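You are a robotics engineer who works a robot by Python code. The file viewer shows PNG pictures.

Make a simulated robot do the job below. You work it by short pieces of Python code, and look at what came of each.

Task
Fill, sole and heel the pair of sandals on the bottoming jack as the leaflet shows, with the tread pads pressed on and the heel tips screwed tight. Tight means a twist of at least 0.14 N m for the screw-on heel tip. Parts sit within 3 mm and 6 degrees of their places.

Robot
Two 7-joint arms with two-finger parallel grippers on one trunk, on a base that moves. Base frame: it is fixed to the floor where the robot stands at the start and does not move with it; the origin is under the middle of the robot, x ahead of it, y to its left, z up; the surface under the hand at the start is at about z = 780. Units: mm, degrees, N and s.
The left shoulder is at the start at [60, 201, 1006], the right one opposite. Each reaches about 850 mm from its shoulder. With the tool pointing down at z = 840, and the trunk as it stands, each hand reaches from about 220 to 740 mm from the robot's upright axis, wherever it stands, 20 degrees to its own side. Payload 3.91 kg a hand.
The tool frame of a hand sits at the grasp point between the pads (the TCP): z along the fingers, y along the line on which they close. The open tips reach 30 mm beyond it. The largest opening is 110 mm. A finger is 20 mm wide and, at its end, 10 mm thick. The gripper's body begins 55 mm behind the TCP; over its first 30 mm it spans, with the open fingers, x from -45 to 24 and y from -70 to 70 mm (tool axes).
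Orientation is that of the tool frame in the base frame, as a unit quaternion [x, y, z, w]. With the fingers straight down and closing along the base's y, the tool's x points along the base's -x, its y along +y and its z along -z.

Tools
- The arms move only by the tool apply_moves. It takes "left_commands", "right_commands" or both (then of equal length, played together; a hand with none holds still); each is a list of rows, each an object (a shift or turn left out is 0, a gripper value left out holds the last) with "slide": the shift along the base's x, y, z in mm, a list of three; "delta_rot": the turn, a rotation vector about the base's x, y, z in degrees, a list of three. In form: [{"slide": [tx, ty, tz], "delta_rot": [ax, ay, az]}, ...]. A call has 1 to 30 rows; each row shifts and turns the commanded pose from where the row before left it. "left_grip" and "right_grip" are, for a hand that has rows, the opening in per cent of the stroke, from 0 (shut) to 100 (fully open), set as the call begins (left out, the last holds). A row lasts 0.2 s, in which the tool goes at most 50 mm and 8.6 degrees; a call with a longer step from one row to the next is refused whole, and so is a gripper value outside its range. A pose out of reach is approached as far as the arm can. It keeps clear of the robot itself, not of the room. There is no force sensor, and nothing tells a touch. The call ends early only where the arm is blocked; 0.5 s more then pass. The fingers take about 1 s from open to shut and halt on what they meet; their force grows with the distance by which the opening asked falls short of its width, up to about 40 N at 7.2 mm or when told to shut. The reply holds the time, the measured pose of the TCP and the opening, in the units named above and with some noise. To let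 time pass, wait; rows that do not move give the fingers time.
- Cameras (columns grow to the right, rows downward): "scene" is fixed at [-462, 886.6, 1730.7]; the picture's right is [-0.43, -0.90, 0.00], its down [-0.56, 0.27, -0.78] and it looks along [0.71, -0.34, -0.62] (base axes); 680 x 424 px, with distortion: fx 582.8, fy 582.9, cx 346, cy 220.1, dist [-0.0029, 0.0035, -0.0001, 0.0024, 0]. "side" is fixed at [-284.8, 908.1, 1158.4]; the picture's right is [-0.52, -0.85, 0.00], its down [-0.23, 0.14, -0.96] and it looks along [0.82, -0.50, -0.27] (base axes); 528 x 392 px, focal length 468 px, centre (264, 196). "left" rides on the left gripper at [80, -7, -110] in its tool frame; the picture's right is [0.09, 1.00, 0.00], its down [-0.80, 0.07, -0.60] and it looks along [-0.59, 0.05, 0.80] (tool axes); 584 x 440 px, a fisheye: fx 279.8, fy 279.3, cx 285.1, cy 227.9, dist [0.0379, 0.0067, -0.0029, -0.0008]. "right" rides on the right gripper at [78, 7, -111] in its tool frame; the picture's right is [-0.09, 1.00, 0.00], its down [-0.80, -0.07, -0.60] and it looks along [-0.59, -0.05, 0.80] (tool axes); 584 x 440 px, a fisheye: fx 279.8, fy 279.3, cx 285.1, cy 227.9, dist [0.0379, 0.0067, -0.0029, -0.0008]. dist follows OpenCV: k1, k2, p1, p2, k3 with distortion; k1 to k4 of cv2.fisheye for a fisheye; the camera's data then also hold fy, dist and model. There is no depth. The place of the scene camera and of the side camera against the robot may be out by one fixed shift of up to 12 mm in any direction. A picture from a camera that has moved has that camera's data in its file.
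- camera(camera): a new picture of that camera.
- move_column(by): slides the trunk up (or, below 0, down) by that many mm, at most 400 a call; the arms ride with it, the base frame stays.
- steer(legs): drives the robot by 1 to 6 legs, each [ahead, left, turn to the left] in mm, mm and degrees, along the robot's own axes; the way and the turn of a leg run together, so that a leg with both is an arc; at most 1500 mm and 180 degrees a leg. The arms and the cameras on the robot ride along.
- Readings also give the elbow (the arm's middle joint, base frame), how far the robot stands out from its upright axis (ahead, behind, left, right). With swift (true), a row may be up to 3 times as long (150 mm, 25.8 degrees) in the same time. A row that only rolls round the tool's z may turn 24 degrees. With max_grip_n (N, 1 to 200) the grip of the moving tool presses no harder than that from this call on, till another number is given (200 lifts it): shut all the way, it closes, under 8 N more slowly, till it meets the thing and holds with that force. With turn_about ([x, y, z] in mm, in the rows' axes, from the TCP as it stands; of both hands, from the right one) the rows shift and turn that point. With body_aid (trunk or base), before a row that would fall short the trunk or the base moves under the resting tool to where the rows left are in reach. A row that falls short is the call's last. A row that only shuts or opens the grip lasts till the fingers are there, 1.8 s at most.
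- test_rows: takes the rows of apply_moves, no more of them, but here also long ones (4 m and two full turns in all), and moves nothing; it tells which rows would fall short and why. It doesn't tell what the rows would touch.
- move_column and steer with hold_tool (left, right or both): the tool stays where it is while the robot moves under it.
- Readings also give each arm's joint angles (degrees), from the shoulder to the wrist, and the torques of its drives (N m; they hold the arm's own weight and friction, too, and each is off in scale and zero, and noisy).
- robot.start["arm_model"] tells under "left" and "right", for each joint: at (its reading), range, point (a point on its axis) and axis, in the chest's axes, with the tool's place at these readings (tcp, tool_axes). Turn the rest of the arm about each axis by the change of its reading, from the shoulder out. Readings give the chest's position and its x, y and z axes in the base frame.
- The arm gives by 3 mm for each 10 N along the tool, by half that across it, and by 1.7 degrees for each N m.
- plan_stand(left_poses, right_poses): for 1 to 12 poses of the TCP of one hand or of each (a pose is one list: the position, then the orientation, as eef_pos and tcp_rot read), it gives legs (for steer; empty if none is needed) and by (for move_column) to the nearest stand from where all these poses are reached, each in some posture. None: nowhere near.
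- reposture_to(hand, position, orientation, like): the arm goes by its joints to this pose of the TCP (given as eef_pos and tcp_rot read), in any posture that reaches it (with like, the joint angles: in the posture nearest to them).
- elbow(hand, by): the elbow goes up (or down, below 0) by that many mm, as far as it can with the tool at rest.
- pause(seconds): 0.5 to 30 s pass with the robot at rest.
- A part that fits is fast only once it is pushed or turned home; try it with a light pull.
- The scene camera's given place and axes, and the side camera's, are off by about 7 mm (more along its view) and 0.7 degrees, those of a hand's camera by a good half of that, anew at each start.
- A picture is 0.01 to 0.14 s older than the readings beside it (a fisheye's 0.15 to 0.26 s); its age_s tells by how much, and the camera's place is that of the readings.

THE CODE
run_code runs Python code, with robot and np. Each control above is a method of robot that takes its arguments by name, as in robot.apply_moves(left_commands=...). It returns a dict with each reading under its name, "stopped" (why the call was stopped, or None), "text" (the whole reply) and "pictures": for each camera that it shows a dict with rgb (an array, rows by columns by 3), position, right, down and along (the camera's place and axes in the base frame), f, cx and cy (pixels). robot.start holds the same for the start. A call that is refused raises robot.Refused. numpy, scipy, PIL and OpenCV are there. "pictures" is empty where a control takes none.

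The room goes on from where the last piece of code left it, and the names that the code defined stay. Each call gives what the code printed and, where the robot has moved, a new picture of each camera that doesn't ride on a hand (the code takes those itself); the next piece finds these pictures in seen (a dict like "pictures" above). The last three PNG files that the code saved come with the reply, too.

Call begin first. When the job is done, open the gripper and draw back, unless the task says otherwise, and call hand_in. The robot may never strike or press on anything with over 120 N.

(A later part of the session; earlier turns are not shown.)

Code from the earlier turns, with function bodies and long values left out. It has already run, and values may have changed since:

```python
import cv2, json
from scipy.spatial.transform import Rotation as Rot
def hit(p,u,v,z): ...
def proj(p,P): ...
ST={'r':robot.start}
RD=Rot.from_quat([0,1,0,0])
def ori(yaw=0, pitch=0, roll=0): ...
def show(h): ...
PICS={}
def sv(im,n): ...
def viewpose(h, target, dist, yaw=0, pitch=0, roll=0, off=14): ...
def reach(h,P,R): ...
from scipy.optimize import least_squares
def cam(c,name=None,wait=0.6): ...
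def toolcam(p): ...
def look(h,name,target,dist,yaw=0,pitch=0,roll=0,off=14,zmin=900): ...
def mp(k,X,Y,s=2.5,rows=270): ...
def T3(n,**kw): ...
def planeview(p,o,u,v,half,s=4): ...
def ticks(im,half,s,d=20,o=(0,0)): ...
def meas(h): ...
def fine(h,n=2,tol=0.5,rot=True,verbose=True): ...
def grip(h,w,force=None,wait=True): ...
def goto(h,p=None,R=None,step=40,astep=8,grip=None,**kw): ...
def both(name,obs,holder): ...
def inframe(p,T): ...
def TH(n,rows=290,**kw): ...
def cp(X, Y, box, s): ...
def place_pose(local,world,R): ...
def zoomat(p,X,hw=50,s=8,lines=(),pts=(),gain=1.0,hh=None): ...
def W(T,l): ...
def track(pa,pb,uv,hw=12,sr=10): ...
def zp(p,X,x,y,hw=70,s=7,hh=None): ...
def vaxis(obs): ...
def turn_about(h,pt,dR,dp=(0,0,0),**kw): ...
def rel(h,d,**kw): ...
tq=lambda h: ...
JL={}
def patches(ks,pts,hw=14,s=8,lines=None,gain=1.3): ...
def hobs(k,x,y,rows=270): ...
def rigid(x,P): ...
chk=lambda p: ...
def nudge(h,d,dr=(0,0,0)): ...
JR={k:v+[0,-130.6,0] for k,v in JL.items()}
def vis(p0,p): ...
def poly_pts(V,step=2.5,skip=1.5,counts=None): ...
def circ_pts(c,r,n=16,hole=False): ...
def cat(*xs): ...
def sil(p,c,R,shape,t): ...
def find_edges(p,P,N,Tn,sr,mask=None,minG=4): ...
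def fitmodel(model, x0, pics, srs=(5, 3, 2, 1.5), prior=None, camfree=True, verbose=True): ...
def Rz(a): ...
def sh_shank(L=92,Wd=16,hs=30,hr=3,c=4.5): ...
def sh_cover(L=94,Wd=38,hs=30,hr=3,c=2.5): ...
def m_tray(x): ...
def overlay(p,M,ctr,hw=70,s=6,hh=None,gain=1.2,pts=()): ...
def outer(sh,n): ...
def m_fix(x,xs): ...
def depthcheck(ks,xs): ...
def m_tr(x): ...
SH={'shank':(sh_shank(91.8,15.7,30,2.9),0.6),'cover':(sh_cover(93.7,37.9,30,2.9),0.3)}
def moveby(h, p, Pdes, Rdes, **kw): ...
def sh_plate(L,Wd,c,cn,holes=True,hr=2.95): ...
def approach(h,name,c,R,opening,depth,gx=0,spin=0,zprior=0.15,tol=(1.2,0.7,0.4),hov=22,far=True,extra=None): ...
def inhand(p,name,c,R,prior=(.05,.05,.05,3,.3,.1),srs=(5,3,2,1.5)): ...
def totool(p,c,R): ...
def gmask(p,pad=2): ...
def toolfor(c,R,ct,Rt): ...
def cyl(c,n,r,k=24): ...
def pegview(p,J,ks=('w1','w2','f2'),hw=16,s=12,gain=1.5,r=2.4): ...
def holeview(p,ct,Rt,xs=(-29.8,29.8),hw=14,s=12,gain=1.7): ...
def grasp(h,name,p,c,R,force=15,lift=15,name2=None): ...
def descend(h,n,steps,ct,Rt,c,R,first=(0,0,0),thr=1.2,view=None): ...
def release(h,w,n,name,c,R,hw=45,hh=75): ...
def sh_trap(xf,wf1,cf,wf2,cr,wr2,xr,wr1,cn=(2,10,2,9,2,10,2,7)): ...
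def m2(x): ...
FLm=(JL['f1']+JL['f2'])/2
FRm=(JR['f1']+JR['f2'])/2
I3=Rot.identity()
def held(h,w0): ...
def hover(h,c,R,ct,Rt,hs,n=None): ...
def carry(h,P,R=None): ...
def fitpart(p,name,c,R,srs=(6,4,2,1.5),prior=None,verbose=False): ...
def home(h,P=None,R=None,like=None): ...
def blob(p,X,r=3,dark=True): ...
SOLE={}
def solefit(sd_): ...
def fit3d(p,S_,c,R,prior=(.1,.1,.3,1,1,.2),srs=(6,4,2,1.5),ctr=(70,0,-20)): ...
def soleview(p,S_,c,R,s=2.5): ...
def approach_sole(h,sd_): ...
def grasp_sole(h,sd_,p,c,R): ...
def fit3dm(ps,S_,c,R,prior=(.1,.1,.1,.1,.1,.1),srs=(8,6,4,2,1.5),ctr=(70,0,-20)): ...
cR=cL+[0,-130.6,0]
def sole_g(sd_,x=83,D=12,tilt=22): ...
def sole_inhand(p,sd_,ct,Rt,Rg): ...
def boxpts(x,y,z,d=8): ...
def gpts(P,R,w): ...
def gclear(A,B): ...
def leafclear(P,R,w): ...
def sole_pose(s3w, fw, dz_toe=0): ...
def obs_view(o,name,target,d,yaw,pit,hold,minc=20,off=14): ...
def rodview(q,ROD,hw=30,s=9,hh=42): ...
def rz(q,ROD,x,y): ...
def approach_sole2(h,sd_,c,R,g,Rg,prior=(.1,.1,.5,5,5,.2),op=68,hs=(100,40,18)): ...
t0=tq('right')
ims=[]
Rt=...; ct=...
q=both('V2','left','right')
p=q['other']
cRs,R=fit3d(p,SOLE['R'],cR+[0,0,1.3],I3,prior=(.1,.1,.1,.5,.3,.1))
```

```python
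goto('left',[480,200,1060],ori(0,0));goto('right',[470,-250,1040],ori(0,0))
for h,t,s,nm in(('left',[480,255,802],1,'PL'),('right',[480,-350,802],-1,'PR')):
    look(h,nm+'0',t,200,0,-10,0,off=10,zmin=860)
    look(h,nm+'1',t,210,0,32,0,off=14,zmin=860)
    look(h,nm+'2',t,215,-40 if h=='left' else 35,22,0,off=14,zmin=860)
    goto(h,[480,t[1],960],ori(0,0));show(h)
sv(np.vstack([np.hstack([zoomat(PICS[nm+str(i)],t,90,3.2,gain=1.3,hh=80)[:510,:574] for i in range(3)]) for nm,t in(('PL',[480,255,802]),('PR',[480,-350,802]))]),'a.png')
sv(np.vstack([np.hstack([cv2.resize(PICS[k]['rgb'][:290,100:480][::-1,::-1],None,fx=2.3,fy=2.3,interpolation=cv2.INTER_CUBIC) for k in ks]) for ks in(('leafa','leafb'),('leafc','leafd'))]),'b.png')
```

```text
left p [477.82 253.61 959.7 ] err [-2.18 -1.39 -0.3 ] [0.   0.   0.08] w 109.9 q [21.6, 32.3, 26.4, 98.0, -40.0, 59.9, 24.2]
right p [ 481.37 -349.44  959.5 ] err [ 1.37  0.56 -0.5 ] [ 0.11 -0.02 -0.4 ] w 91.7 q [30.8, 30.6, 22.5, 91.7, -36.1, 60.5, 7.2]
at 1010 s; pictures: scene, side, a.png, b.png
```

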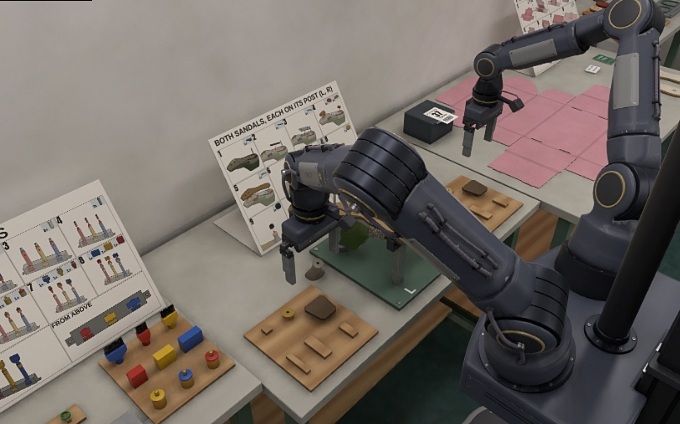

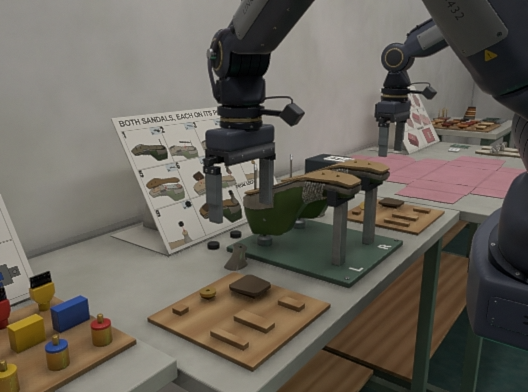

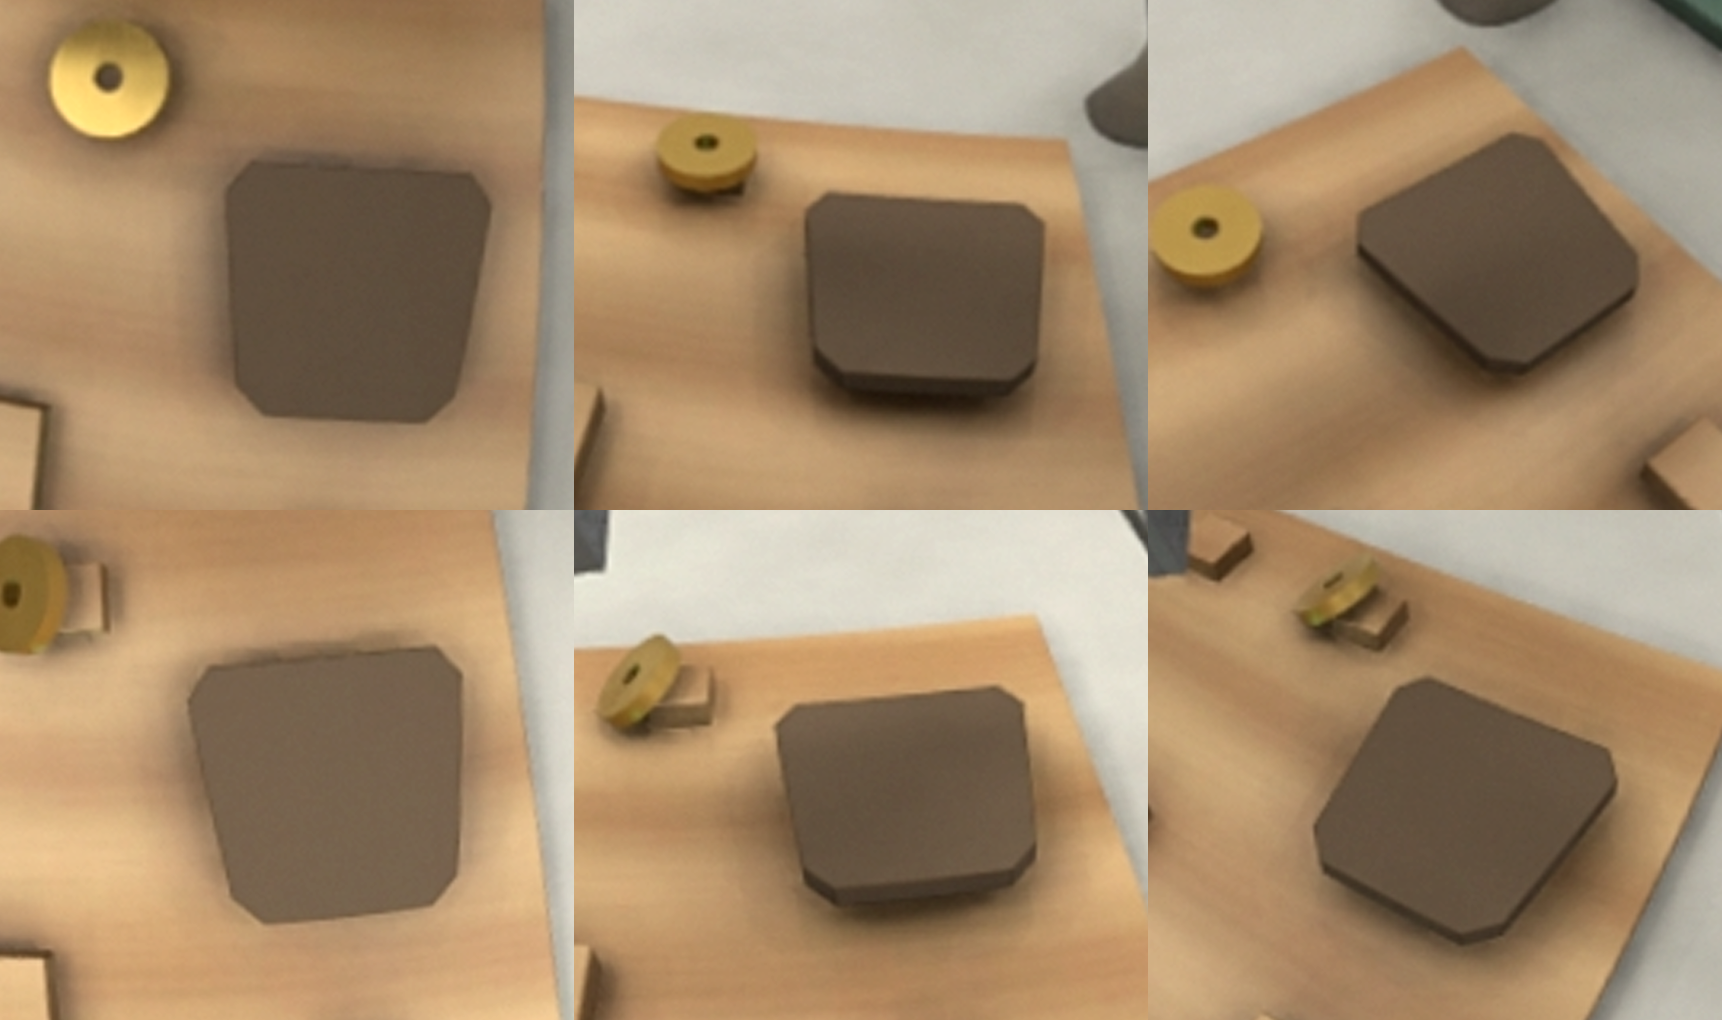

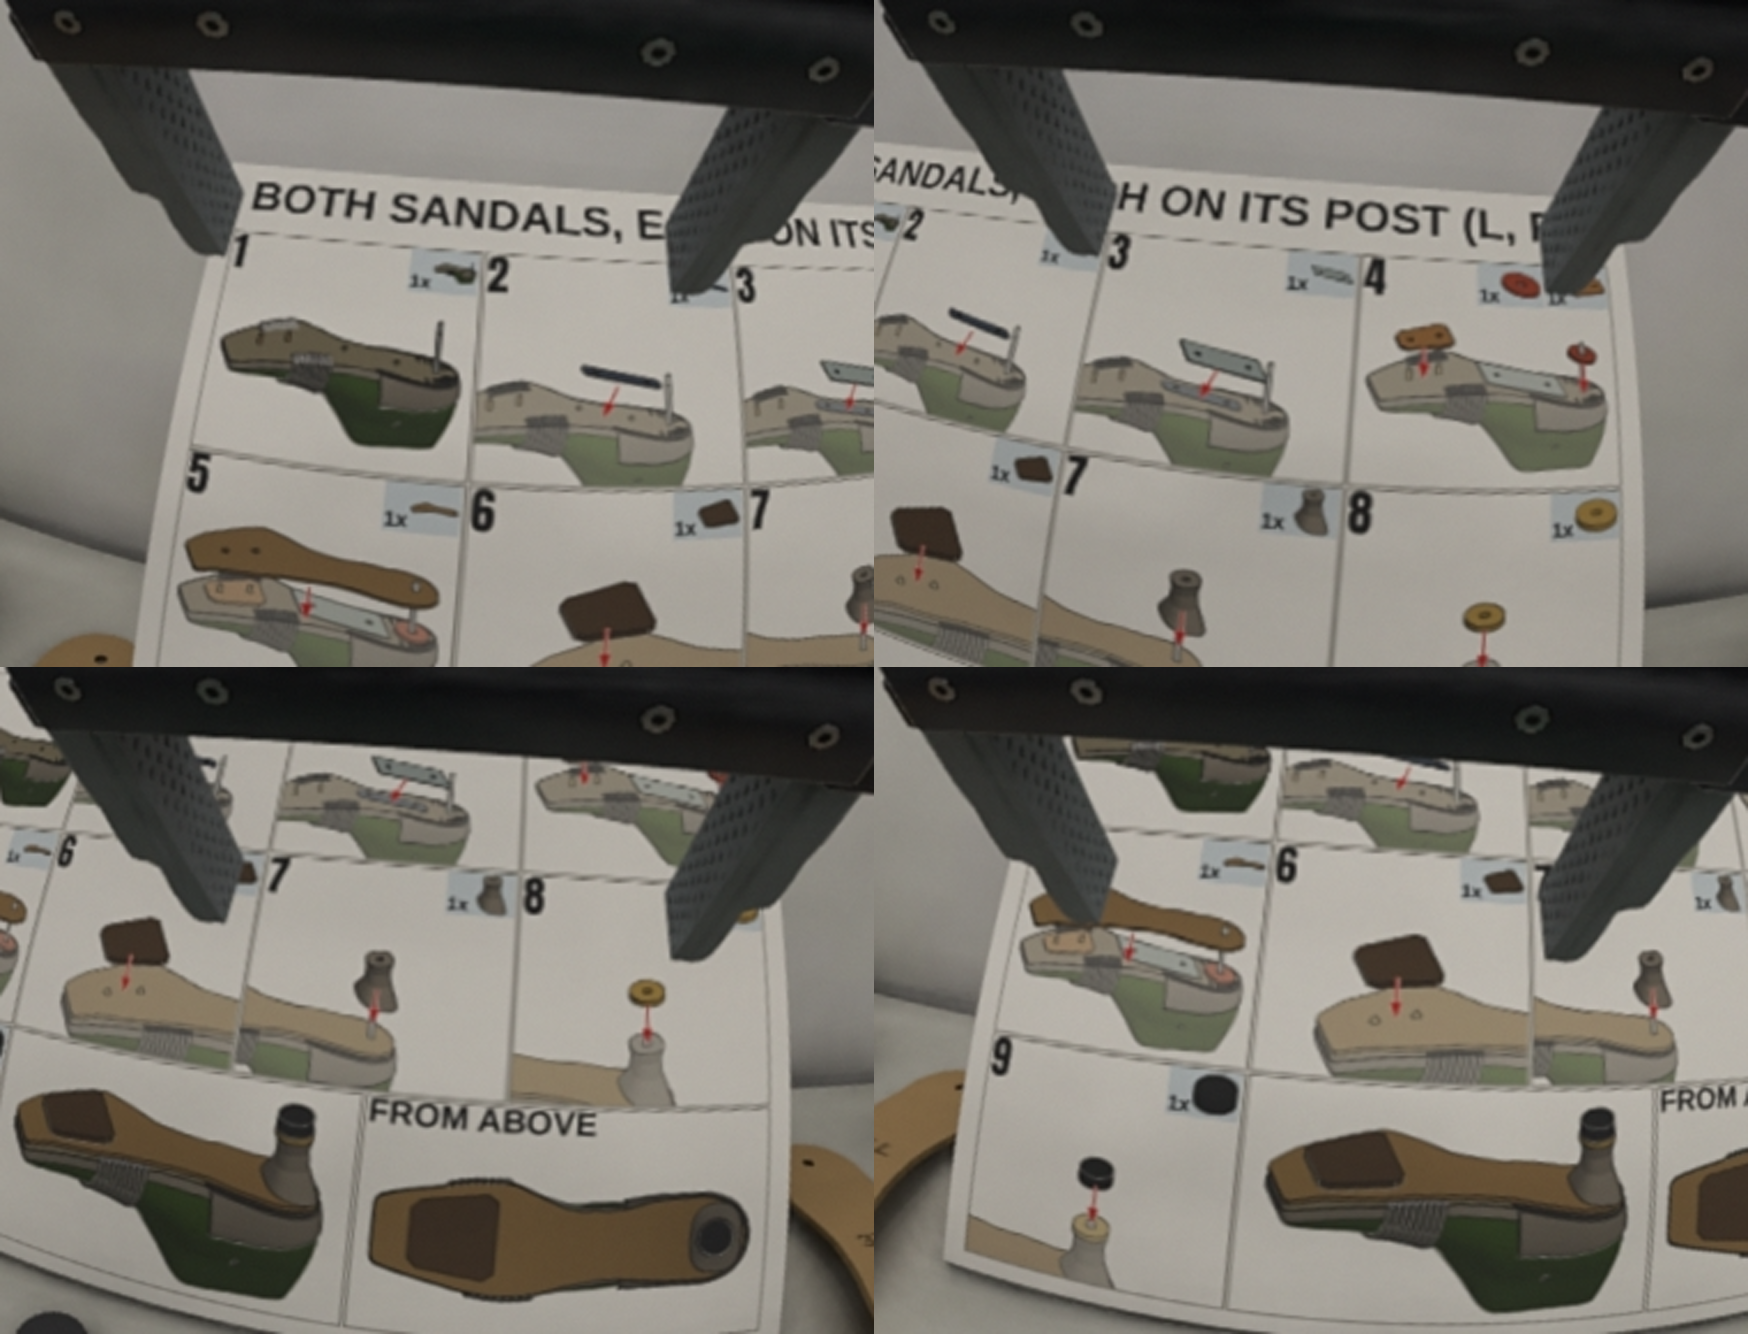

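```python
PAD={}
SH['pad5']=(SH['pad'][0],5.4)
for nm,c0 in(('PL',[473,240.4,802.6]),('PR',[473,-358,802.6])):
    ps=[PICS[nm+str(i)] for i in range(3)]
    t=[480,255,802] if nm=='PL' else [480,-350,802]
    c0=hit(*zp(ps[0],t,*((352,290) if nm=='PL' else (335,785-510)),90,3.2,80),802.6);print(c0)
    c,R=fitpart(ps,'pad5',c0,I3,srs=(8,6,4,2,1.5),prior=[.05,.05,.05,.5,.5,.05],verbose=True);PAD[nm]=(c,R);print(c,R.as_rotvec(degrees=True),ST['bias'])
sv(np.vstack([np.hstack([overlay(PICS[nm+str(i)],[(*PAD[nm],*SH['pad5'])],PAD[nm][0],60,4.5)[:538,:538] for i in range(3)]) for nm in('PL','PR')]),'a.png')
for h,nm,sp in(('left','PL',-90),('right','PR',90)):
    print(reach(h,PAD[nm][0]+[0,0,23],ori(sp,0)),reach(h,(FLm if h=='left' else FRm)+[0,0,30],ori(sp,0)))
print(FLm,FRm)
```

```text
[473.55 240.76 802.6 ]
edges 125 med res 0.177
[473.25 240.53 805.75] [-0.73  7.1  -0.21] -0.017151361771495968
[ 474.91 -359.35  802.6 ]
edges 130 med res 0.164
[ 475.21 -359.37  804.04] [-0.23  6.76 -0.23] 0.25182176064002226
(True, 'every row is in reach') (True, 'every row is in reach')
(True, 'every row is in reach') (True, 'every row is in reach')
[430.89  60.59 961.05] [430.89 -70.01 961.05]
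at 1010 s; pictures: scene, side, a.png
```

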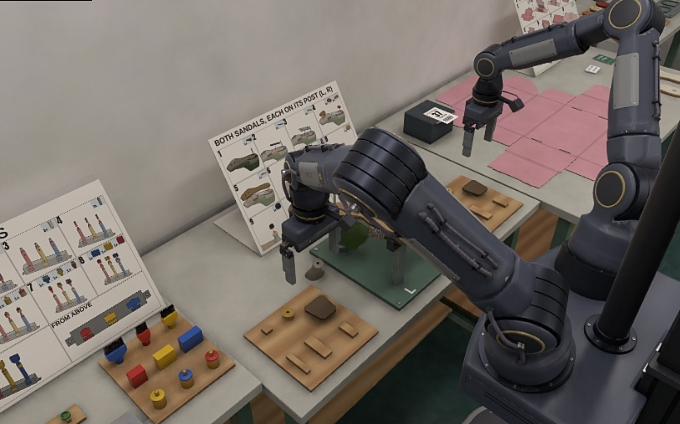

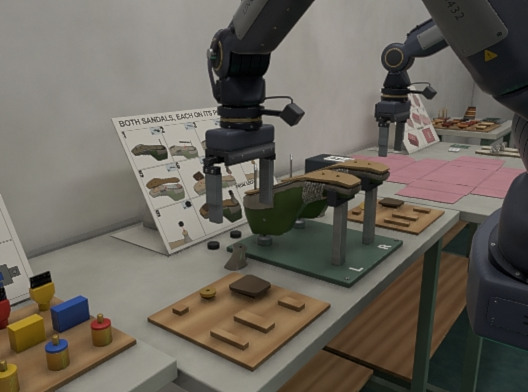

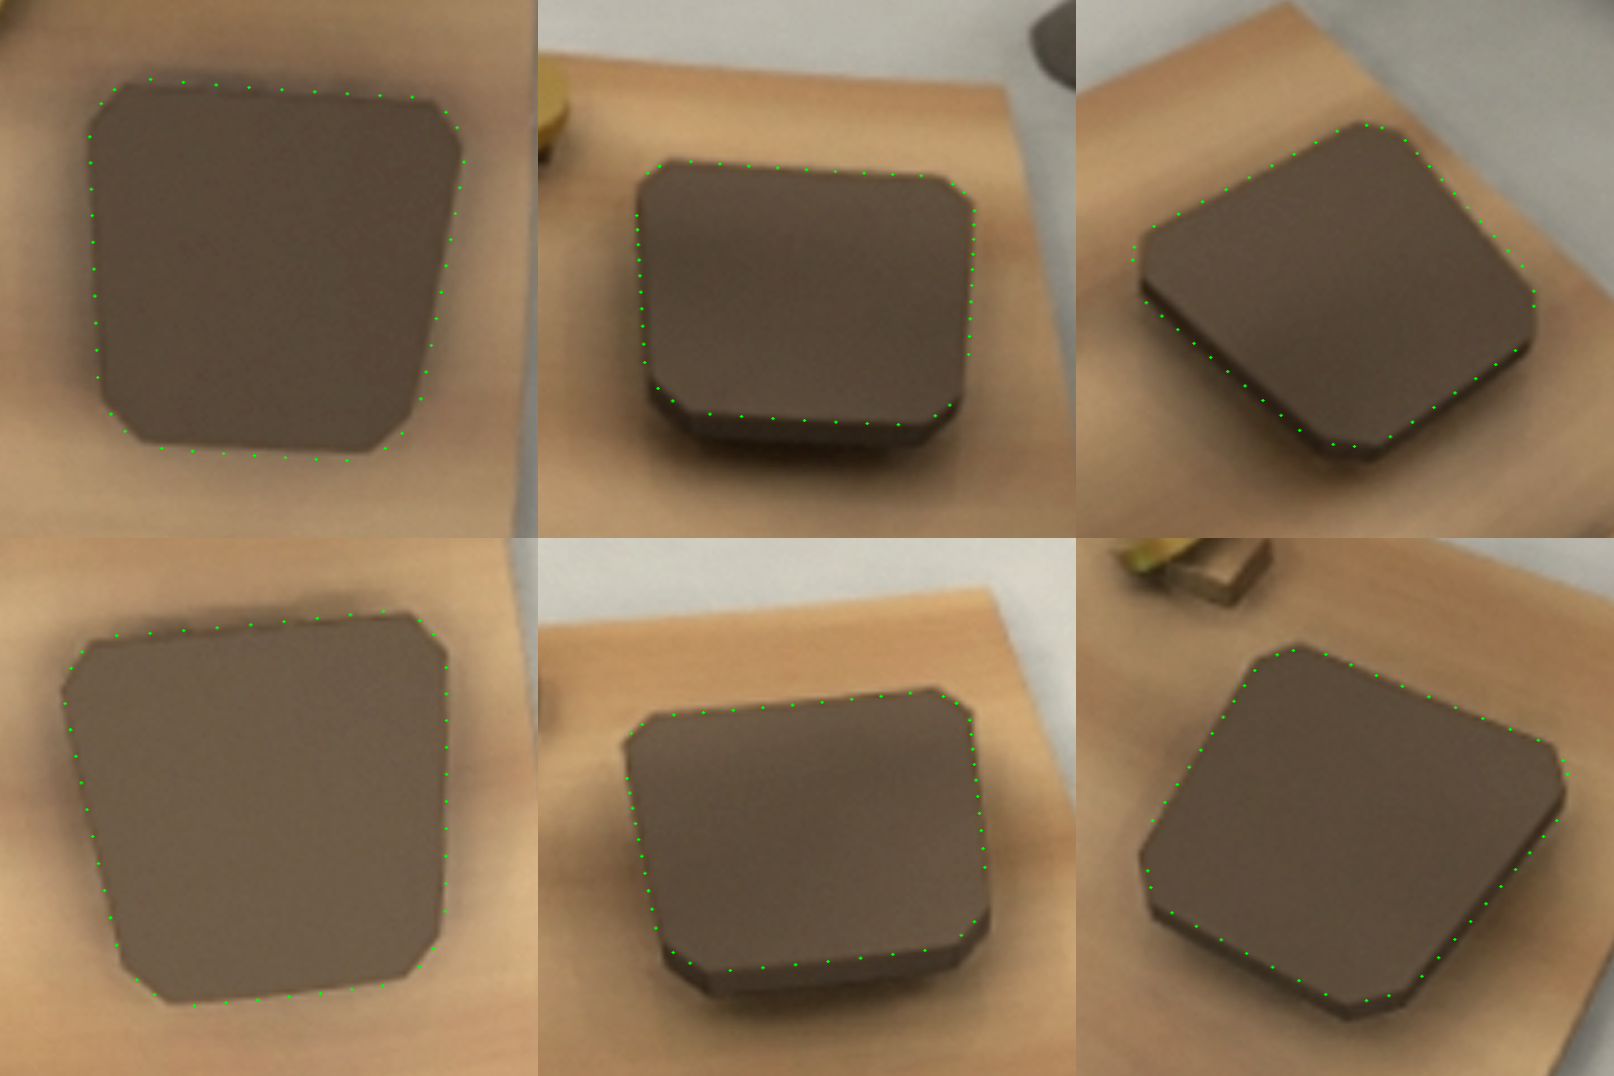

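```python
for nm,c0 in(('PL',[473.4,240.6,802.6]),('PR',[474.9,-359.3,802.6])):
    ps=[PICS[nm+str(i)] for i in range(3)]
    c,R=fitpart(ps,'pad',c0,I3,srs=(3,2,1.5),prior=[.05,.05,.05,.5,.5,.05],verbose=True);PAD[nm]=(c,R);print(c,R.as_rotvec(degrees=True),ST['bias'])
sv(np.vstack([np.hstack([overlay(PICS[nm+str(i)],[(*PAD[nm],*SH['pad'])],PAD[nm][0],60,4.5)[:538,:538] for i in range(3)]) for nm in('PL','PR')]),'a.png')
```

```text
edges 132 med res 0.127
[472.73 240.51 803.25] [-0.46  1.6   0.15] 0.120608792719924
edges 131 med res 0.124
[ 474.76 -359.42  801.54] [-0.04  1.19  0.2 ] 0.3743595024924707
at 1010 s; pictures: a.png
```

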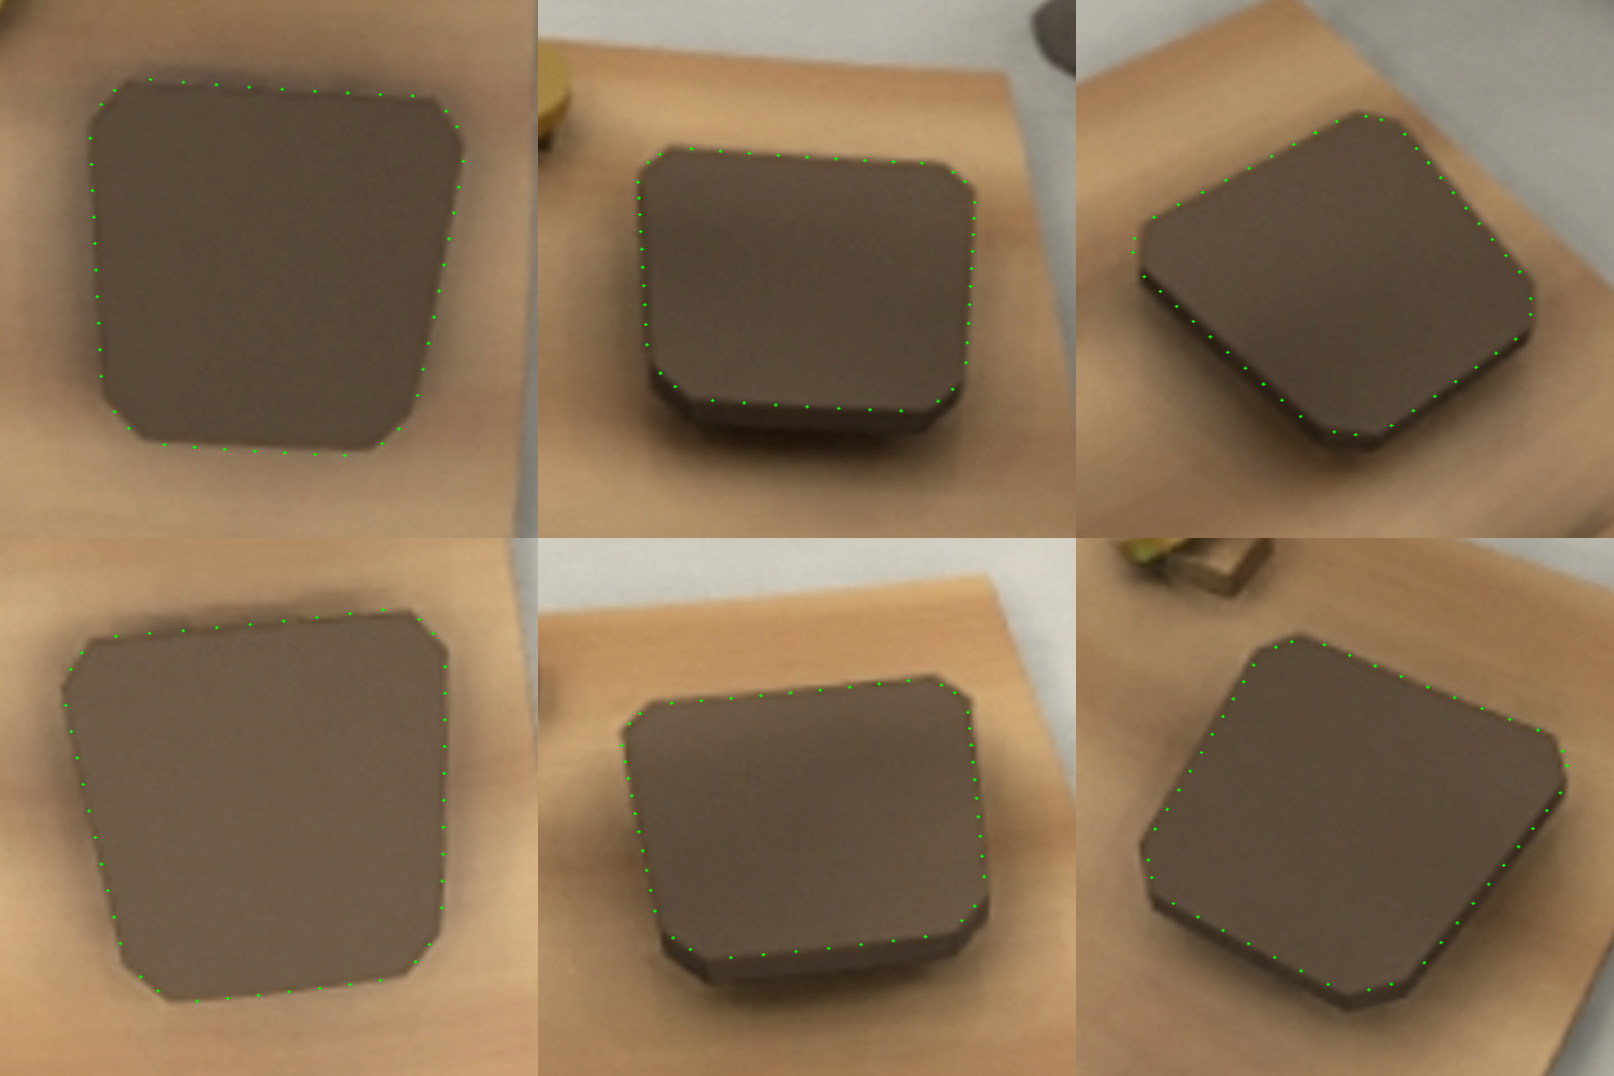

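```python
goto('left',[475,245,940],ori(-90,0));show('left')
p,c,R=approach('left','pad',[473.1,240.5,802.6],I3,72,7.2,spin=-90,zprior=1.0,far=False,tol=(0.8,1.0,0.6))
sv(overlay(p,[(c,R,*SH['pad'])],c,90,4,hh=75),'a.png');show('left')
```

```text
left p [474.26 244.37 939.1 ] err [-0.74 -0.63 -0.9 ] [-0.03  0.25 -0.25] w 109.9 q [32.0, 38.7, 41.8, 99.9, -51.8, 63.3, -56.6]
0 part [471.94 241.06 802.56] [-0.    0.    0.36] err [-1.87  0.45 21.81] bias 0.43 
1 part [472.04 240.25 802.49] [-0.    0.    0.63] err [ 0.81 -0.25  9.15] bias -0.12 
2 part [472.15 241.03 802.5 ] [-0.    0.    0.41] err [ 0.45 -1.8  -0.45] bias 0.79 
3 part [472.55 240.01 802.38] [-0.    0.    0.63] err [-0.84  1.03 -0.22] bias -0.11 
4 part [472.52 239.32 802.31] [-0.    0.    0.66] err [ 0.14  0.39 -0.32] bias -0.07 
left p [472.29 240.21 824.6 ] err [-0.26  0.2  -0.58] [-0.19 -0.13  0.04] w 71.9 q [30.4, 51.5, 32.2, 101.1, -64.5, 50.6, -47.9]
at 1021 s; pictures: scene, side, a.png
```

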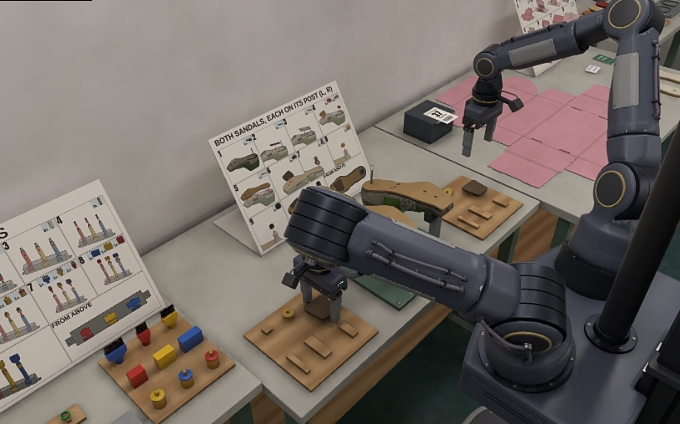

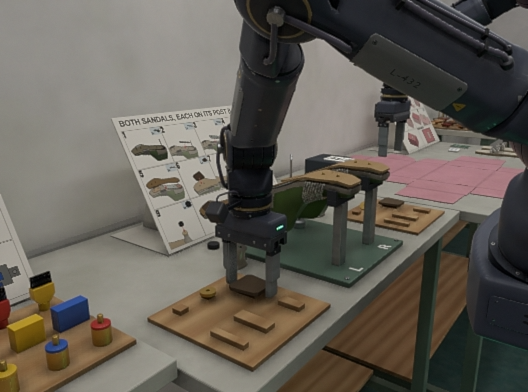

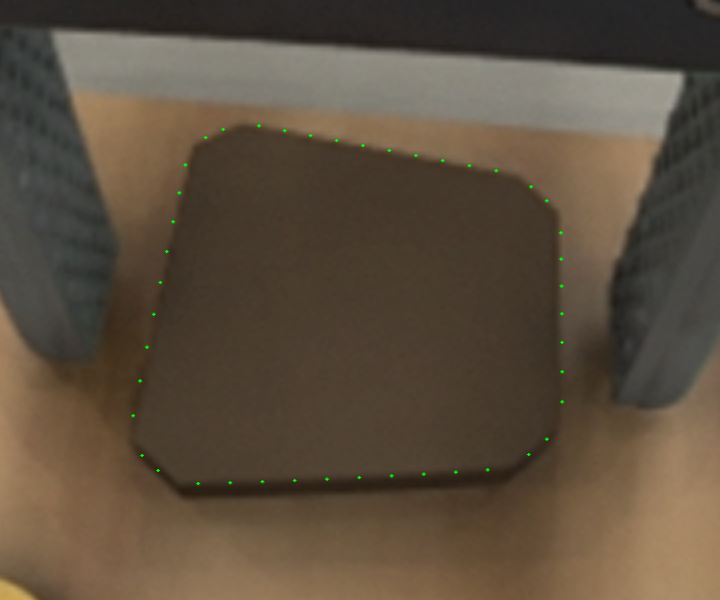

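```python
p2,ct,Rt=grasp('left','pad',p,c,R,force=15);ST['w0']=p2['w']
for i in range(2):
    p3=cam('left',wait=2);ct,Rt=inhand(p3,'pad',ct,Rt,prior=(.05,.05,.3,5,5,.1),srs=(2,1.5));print(p3['w'],ct,(Rt*ori(-90,0)).as_rotvec(degrees=True),ST['bias'])
sv(overlay(toolcam(p3),[(ct,Rt,*SH['pad'])],ct,90,4,hh=75),'a.png')
# plan for looking at the underside
Ph=np.array([400,200,960.]);Rh=ori(-90,70)
print(reach('left',Ph,Rh));tg=Ph+Rh.apply([0,0,28])
for yw,pt,d in[(88,62,290),(88,70,290),(70,70,280)]:
    P_,R_=viewpose('right',tg+[0,0,60],d,yw,pt,0,14);print(P_,gpts(P_,R_,110)[:,2].min(),reach('right',P_,R_)[0])
```

```text
width 54.4 54.4 before [-0.34 -0.16 22.48] in hand [ 0.89 -0.8  22.16] [-0.01 -0.01  1.11] bias 0.71
54.4 [ 1.08 -0.82 21.77] [0.04 0.11 0.98] 0.6096664023069558
54.4 [ 1.39 -0.85 21.23] [0.03 0.1  0.98] 0.535099813619184
(True, 'every row is in reach')
[ 401.87   26.77 1097.34] 1040.1202021068661 True
[ 401.5    16.11 1076.07] 1001.7740027428844 True
[ 356.14   32.71 1075.02] 1000.728718110208 True
at 1029 s; pictures: scene, side, a.png
```

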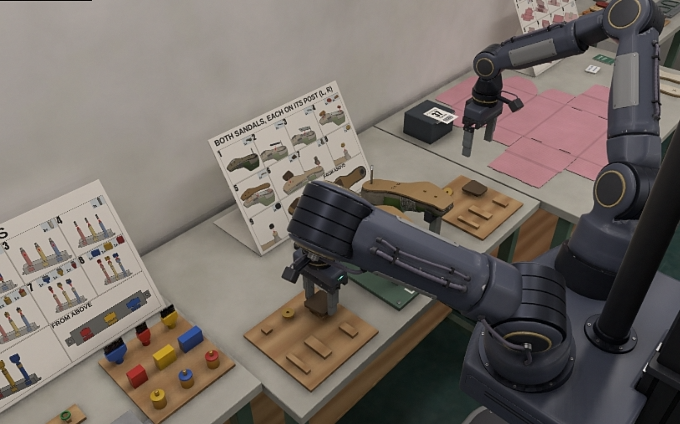

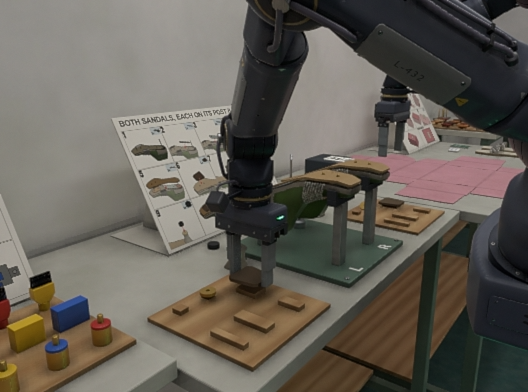

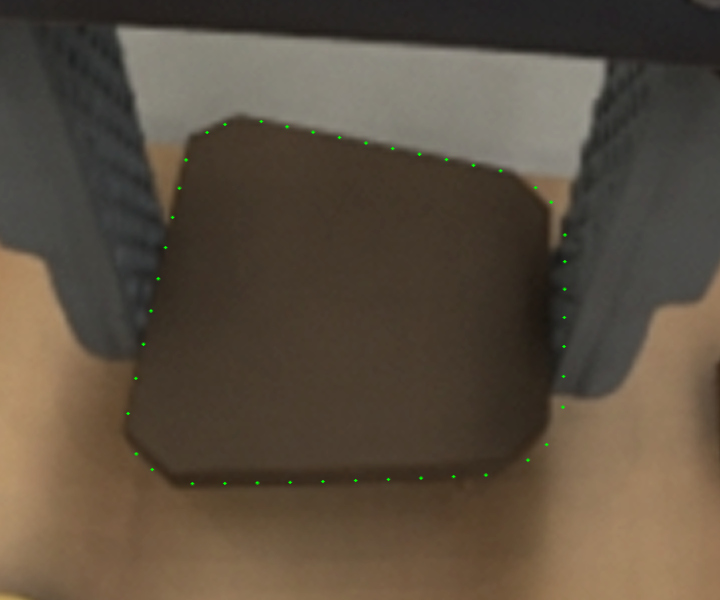

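```python
goto('left',[440,235,930],ori(-90,15),step=14,astep=4);held('left',ST['w0'])
Ph=np.array([410,225,1020.]);Rh=ori(-90,70)
goto('left',Ph,Rh,step=12,astep=4);held('left',ST['w0']);tg=Ph+Rh.apply([0,0,28])
goto('right',[430,-200,1080],ori(60,30),grip=100)
q=obs_view('right','U0',tg,235,88,70,'left')
if q: sv(zoomat(q,tg,60,8,gain=2.2),'a.png');print(q['position'])
show('left');show('right')
```

```text
[ 405.78  -27.31 1036.33]
left p [ 410.77  225.52 1020.8 ] err [0.77 0.52 0.8 ] [-0.15  0.13  0.43] w 54.4 q [77.7, 57.3, 76.8, 102.5, -6.0, 66.3, -93.9]
right p [ 416.18   96.04 1070.1 ] err [ 2.77  0.26 -0.22] [ 0.    0.21 -0.17] w 109.5 q [26.6, 54.9, 64.0, 111.4, -0.8, 17.3, -73.0]
at 1039 s; pictures: scene, side, a.png
```

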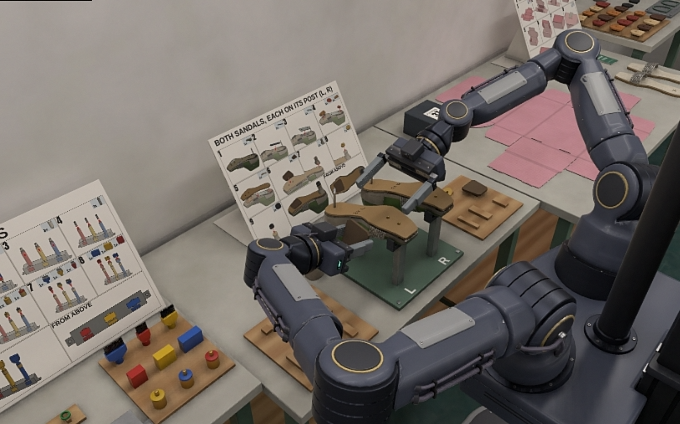

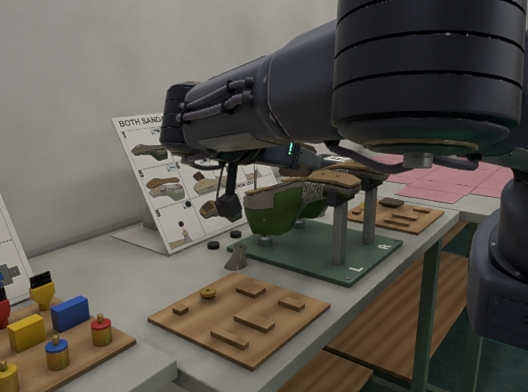

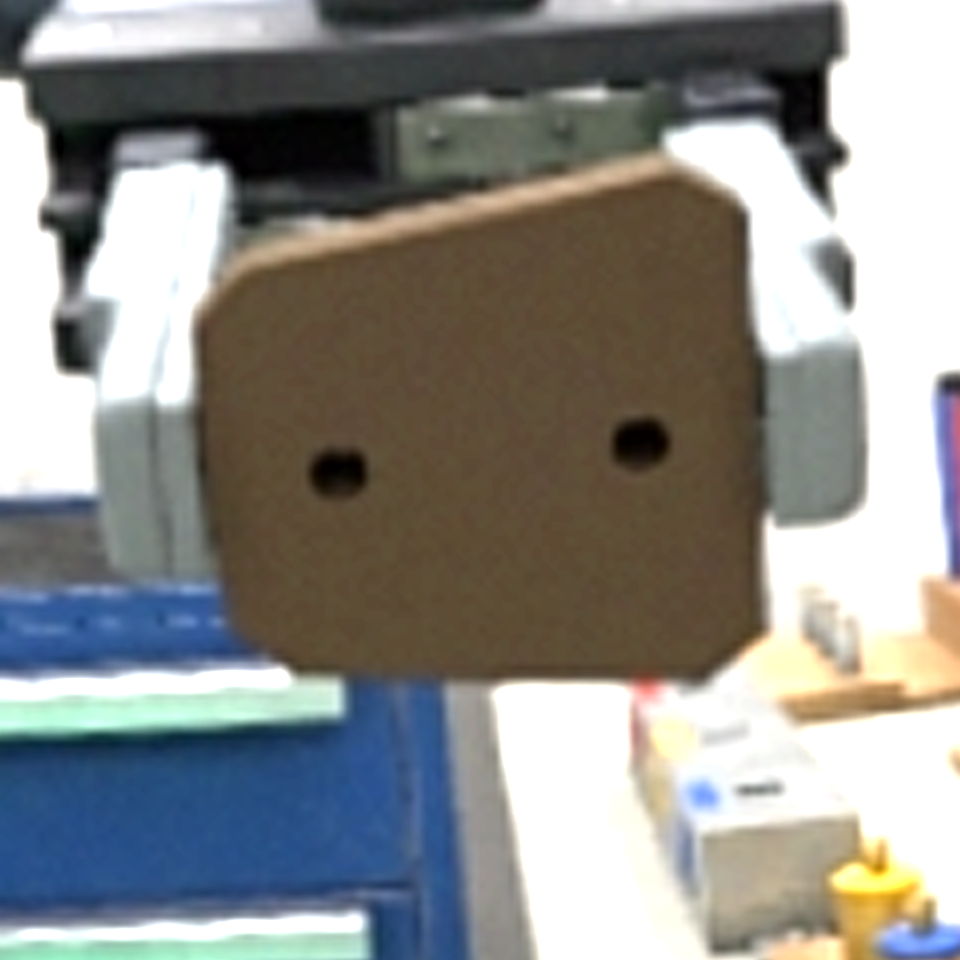

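```python
qt=inframe(q,q['other']['T'])
def uz(x,y,z): return hit(qt,*zp(q,tg,x,y,60,8)[1:],z)
hA,hB=uz(338,472,28),uz(640,443,28);print(hA,hB,(hA+hB)/2,np.linalg.norm(hA-hB))
C=np.array([uz(x,y,28) for x,y in[(198,322),(250,270),(672,172),(748,212),(765,638),(705,677),(298,674),(228,620)]]);print(C,C.mean(0))
print(np.array([uz(x,y,30) for x,y in[(772,352),(862,343),(865,510),(775,524),(102,405),(197,400),(215,578),(118,580)]]))
pp=q['other'];c2,R2=inhand(pp,'pad',np.array([0,-0.5,22.5]),Rt,prior=(.05,.05,1,5,5,.1),srs=(4,2,1.5));print(c2,(R2*ori(-90,0)).as_rotvec(degrees=True),ST['bias'])
sv(overlay(toolcam(pp),[(c2,R2,*SH['pad'])],c2,90,5,hh=75,gain=1.6),'a.png')
print(SH['pad'][0][0])
```

```text
[ -0.89 -15.18  28.  ] [-1.22 14.73 28.  ] [-1.05 -0.23 28.  ] 29.91347822359089
[[-17.98 -27.28  28.  ]
 [-23.05 -21.78  28.  ]
 [-29.65  19.25  28.  ]
 [-24.78  26.46  28.  ]
 [ 23.05  26.54  28.  ]
 [ 26.95  20.14  28.  ]
 [ 22.09 -21.29  28.  ]
 [ 15.16 -27.7   28.  ]] [-1.03 -0.71 28.  ]
[[-10.55  27.94  30.  ]
 [-10.41  36.94  30.  ]
 [  8.25  36.86  30.  ]
 [  8.58  27.62  30.  ]
 [-10.61 -37.25  30.  ]
 [-10.61 -28.    30.  ]
 [  9.1  -28.27  30.  ]
 [  8.76 -37.91  30.  ]]
[ 0.42 -1.18 22.49] [0.02 0.1  0.82] 0.871282645223918
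[[-25.78 -18.58]
 [-23.48 -20.87]
 [-18.28 -23.32]
 [-14.27 -23.89]
 [-10.26 -24.47]
 [ -6.24 -25.05]
 [ -2.23 -25.62]
 [  1.78 -26.2 ]
 [  5.8  -26.78]
 [  9.81 -27.35]
 [ 13.82 -27.93]
 [ 17.83 -28.51]
 [ 23.2  -27.36]
 [ 25.61 -25.57]
 [ 27.78 -20.23]
 [ 27.78 -15.17]
 [ 27.78 -10.11]
 [ 27.78  -5.06]
 [ 27.78   0.  ]
 [ 27.78   5.06]
 [ 27.78  10.11]
 [ 27.78  15.17]
 [ 27.78  20.23]
 [ 25.61  25.57]
 [ 23.2   27.36]
 [ 17.83  28.51]
 [ 13.82  27.93]
 [  9.81  27.35]
 [  5.8   26.78]
 [  1.78  26.2 ]
 [ -2.23  25.62]
 [ -6.24  25.05]
 [-10.26  24.47]
 [-14.27  23.89]
 [-18.28  23.32]
 [-23.48  20.87]
 [-25.78  18.58]
 [-27.78  13.19]
 [-27.78   8.79]
 [-27.78   4.4 ]
 [-27.78   0.  ]
 [-27.78  -4.4 ]
 [-27.78  -8.79]
 [-27.78 -13.19]]
at 1039 s; pictures: a.png
```

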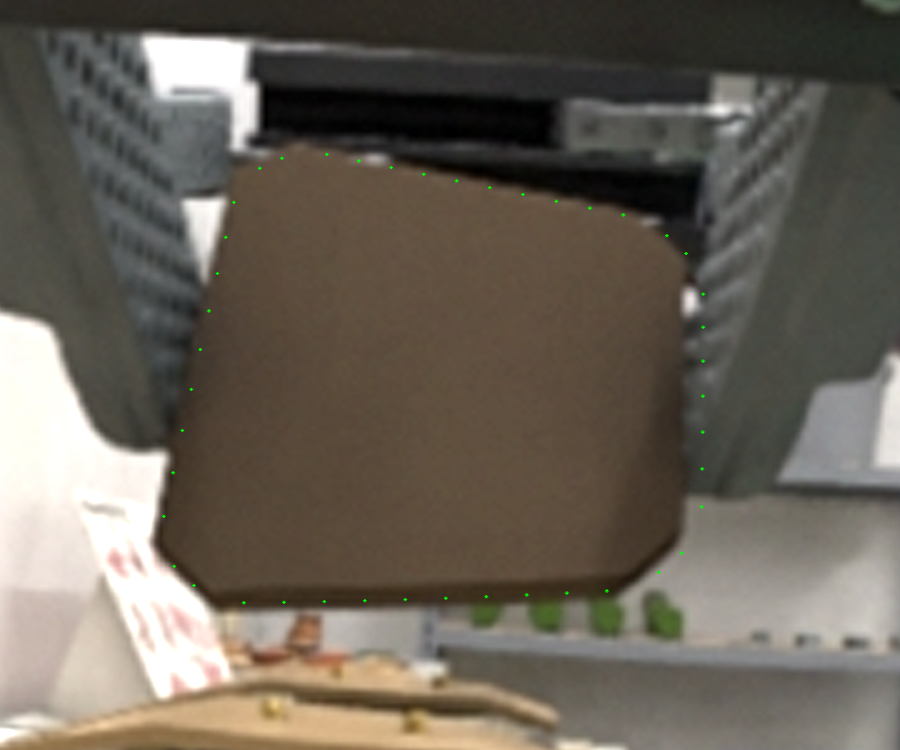

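```python
PV=np.array([(-27.1,-16.6),(-21.3,-22.6),(19.9,-28.3),(27.1,-23.9),(27.1,23.9),(19.9,28.3),(-21.3,22.6),(-27.1,16.6)])
SH['pad']=(poly_pts([tuple(v) for v in PV],counts=[2,10,2,9,2,10,2,7],skip=1.2),0.0)
def fitcorners(p,uv,V,c,R,prior=(.05,.05,.05,1,1,.05)):
    V3=np.c_[V,np.zeros(len(V))];P0=proj(p,c+R.apply(V3));idx=[np.argmin(np.linalg.norm(P0-u,axis=1)) for u in uv]
    ps=lambda x:(c+R.apply(x[:3]),R*Rot.from_rotvec(x[3:],degrees=True))
    s=least_squares(lambda x:np.r_[(proj(p,ps(x)[0]+ps(x)[1].apply(V3[idx]))-uv).ravel(),x*np.array(prior)],np.zeros(6));print('rms',np.sqrt(np.mean(s.fun[:-6]**2)).round(2));return ps(s.x)
t=toolcam(pp);uv=np.array([zp(t,c2,x,y,90,5,75)[1:] for x,y in[(234,167),(293,142),(637,212),(685,258),(681,535),(622,577),(208,588),(157,537)]])
ct,Rt=fitcorners(t,uv,PV,c2,ori(-90,0).inv());print(ct,(Rt*ori(-90,0)).as_rotvec(degrees=True))
sv(overlay(t,[(ct,Rt,*SH['pad'])],ct,90,5,hh=75,gain=1.6),'a.png')
```

```text
rms 0.6
[-0.34  0.25 22.03] [-0.34 -0.56  0.85]
at 1039 s; pictures: a.png
```

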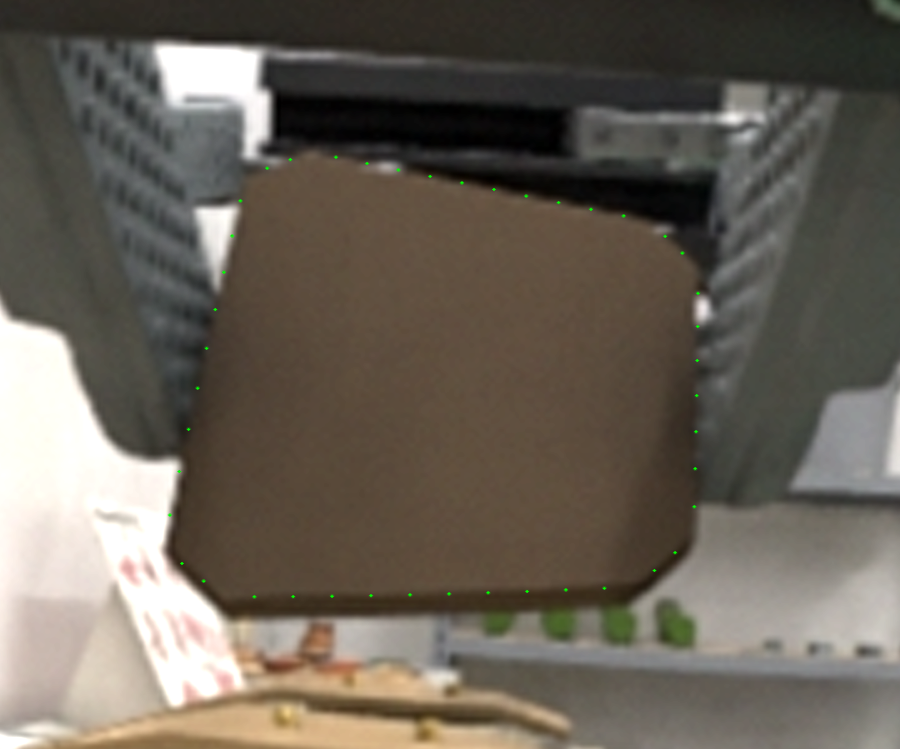

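```python
ct=np.array([-0.2,0.2,22.3]);Rt=Rot.from_rotvec([0,0,0.7],degrees=True)*ori(-90,0).inv()
goto('right',[430,-220,1080],ori(70,45))
cP=np.r_[FLm[:2],957.9+5.4]
Pd,Rd=toolfor(cP+[0,0,45],I3,ct,Rt)
goto('left',Pd+[0,120,10],Rd,step=12,astep=4);held('left',ST['w0']);show('left')
goto('left',Pd+[0,-42,-28]+[0,60,15],Rd,step=12);goto('left',Pd+[0,-42,-28],Rd,step=10);held('left',ST['w0'])
pa=cam('left');pb=cam('left',wait=0.5)
sv(zoomat(pa,FLm,90,5,[cyl(JL[k],[0,0,1],2.4) for k in('f1','f2')],gain=1.3,hh=70),'a.png');sv(pegview(pa,JL,('f2','f1'),16,14),'b.png');show('left')
```

```text
left p [ 430.65  179.04 1040.3 ] err [-0.04 -1.74 -0.3 ] [-0.31 -0.35 -0.03] w 54.4 q [28.4, 27.7, 53.3, 103.3, -42.3, 73.4, -48.6]
left p [ 432.05   18.77 1001.8 ] err [ 1.36 -0.01 -0.8 ] [-0.28 -0.2  -0.03] w 54.4 q [2.0, 45.5, 47.7, 97.3, -50.0, 73.1, -24.0]
at 1051 s; pictures: scene, side, a.png, b.png
```

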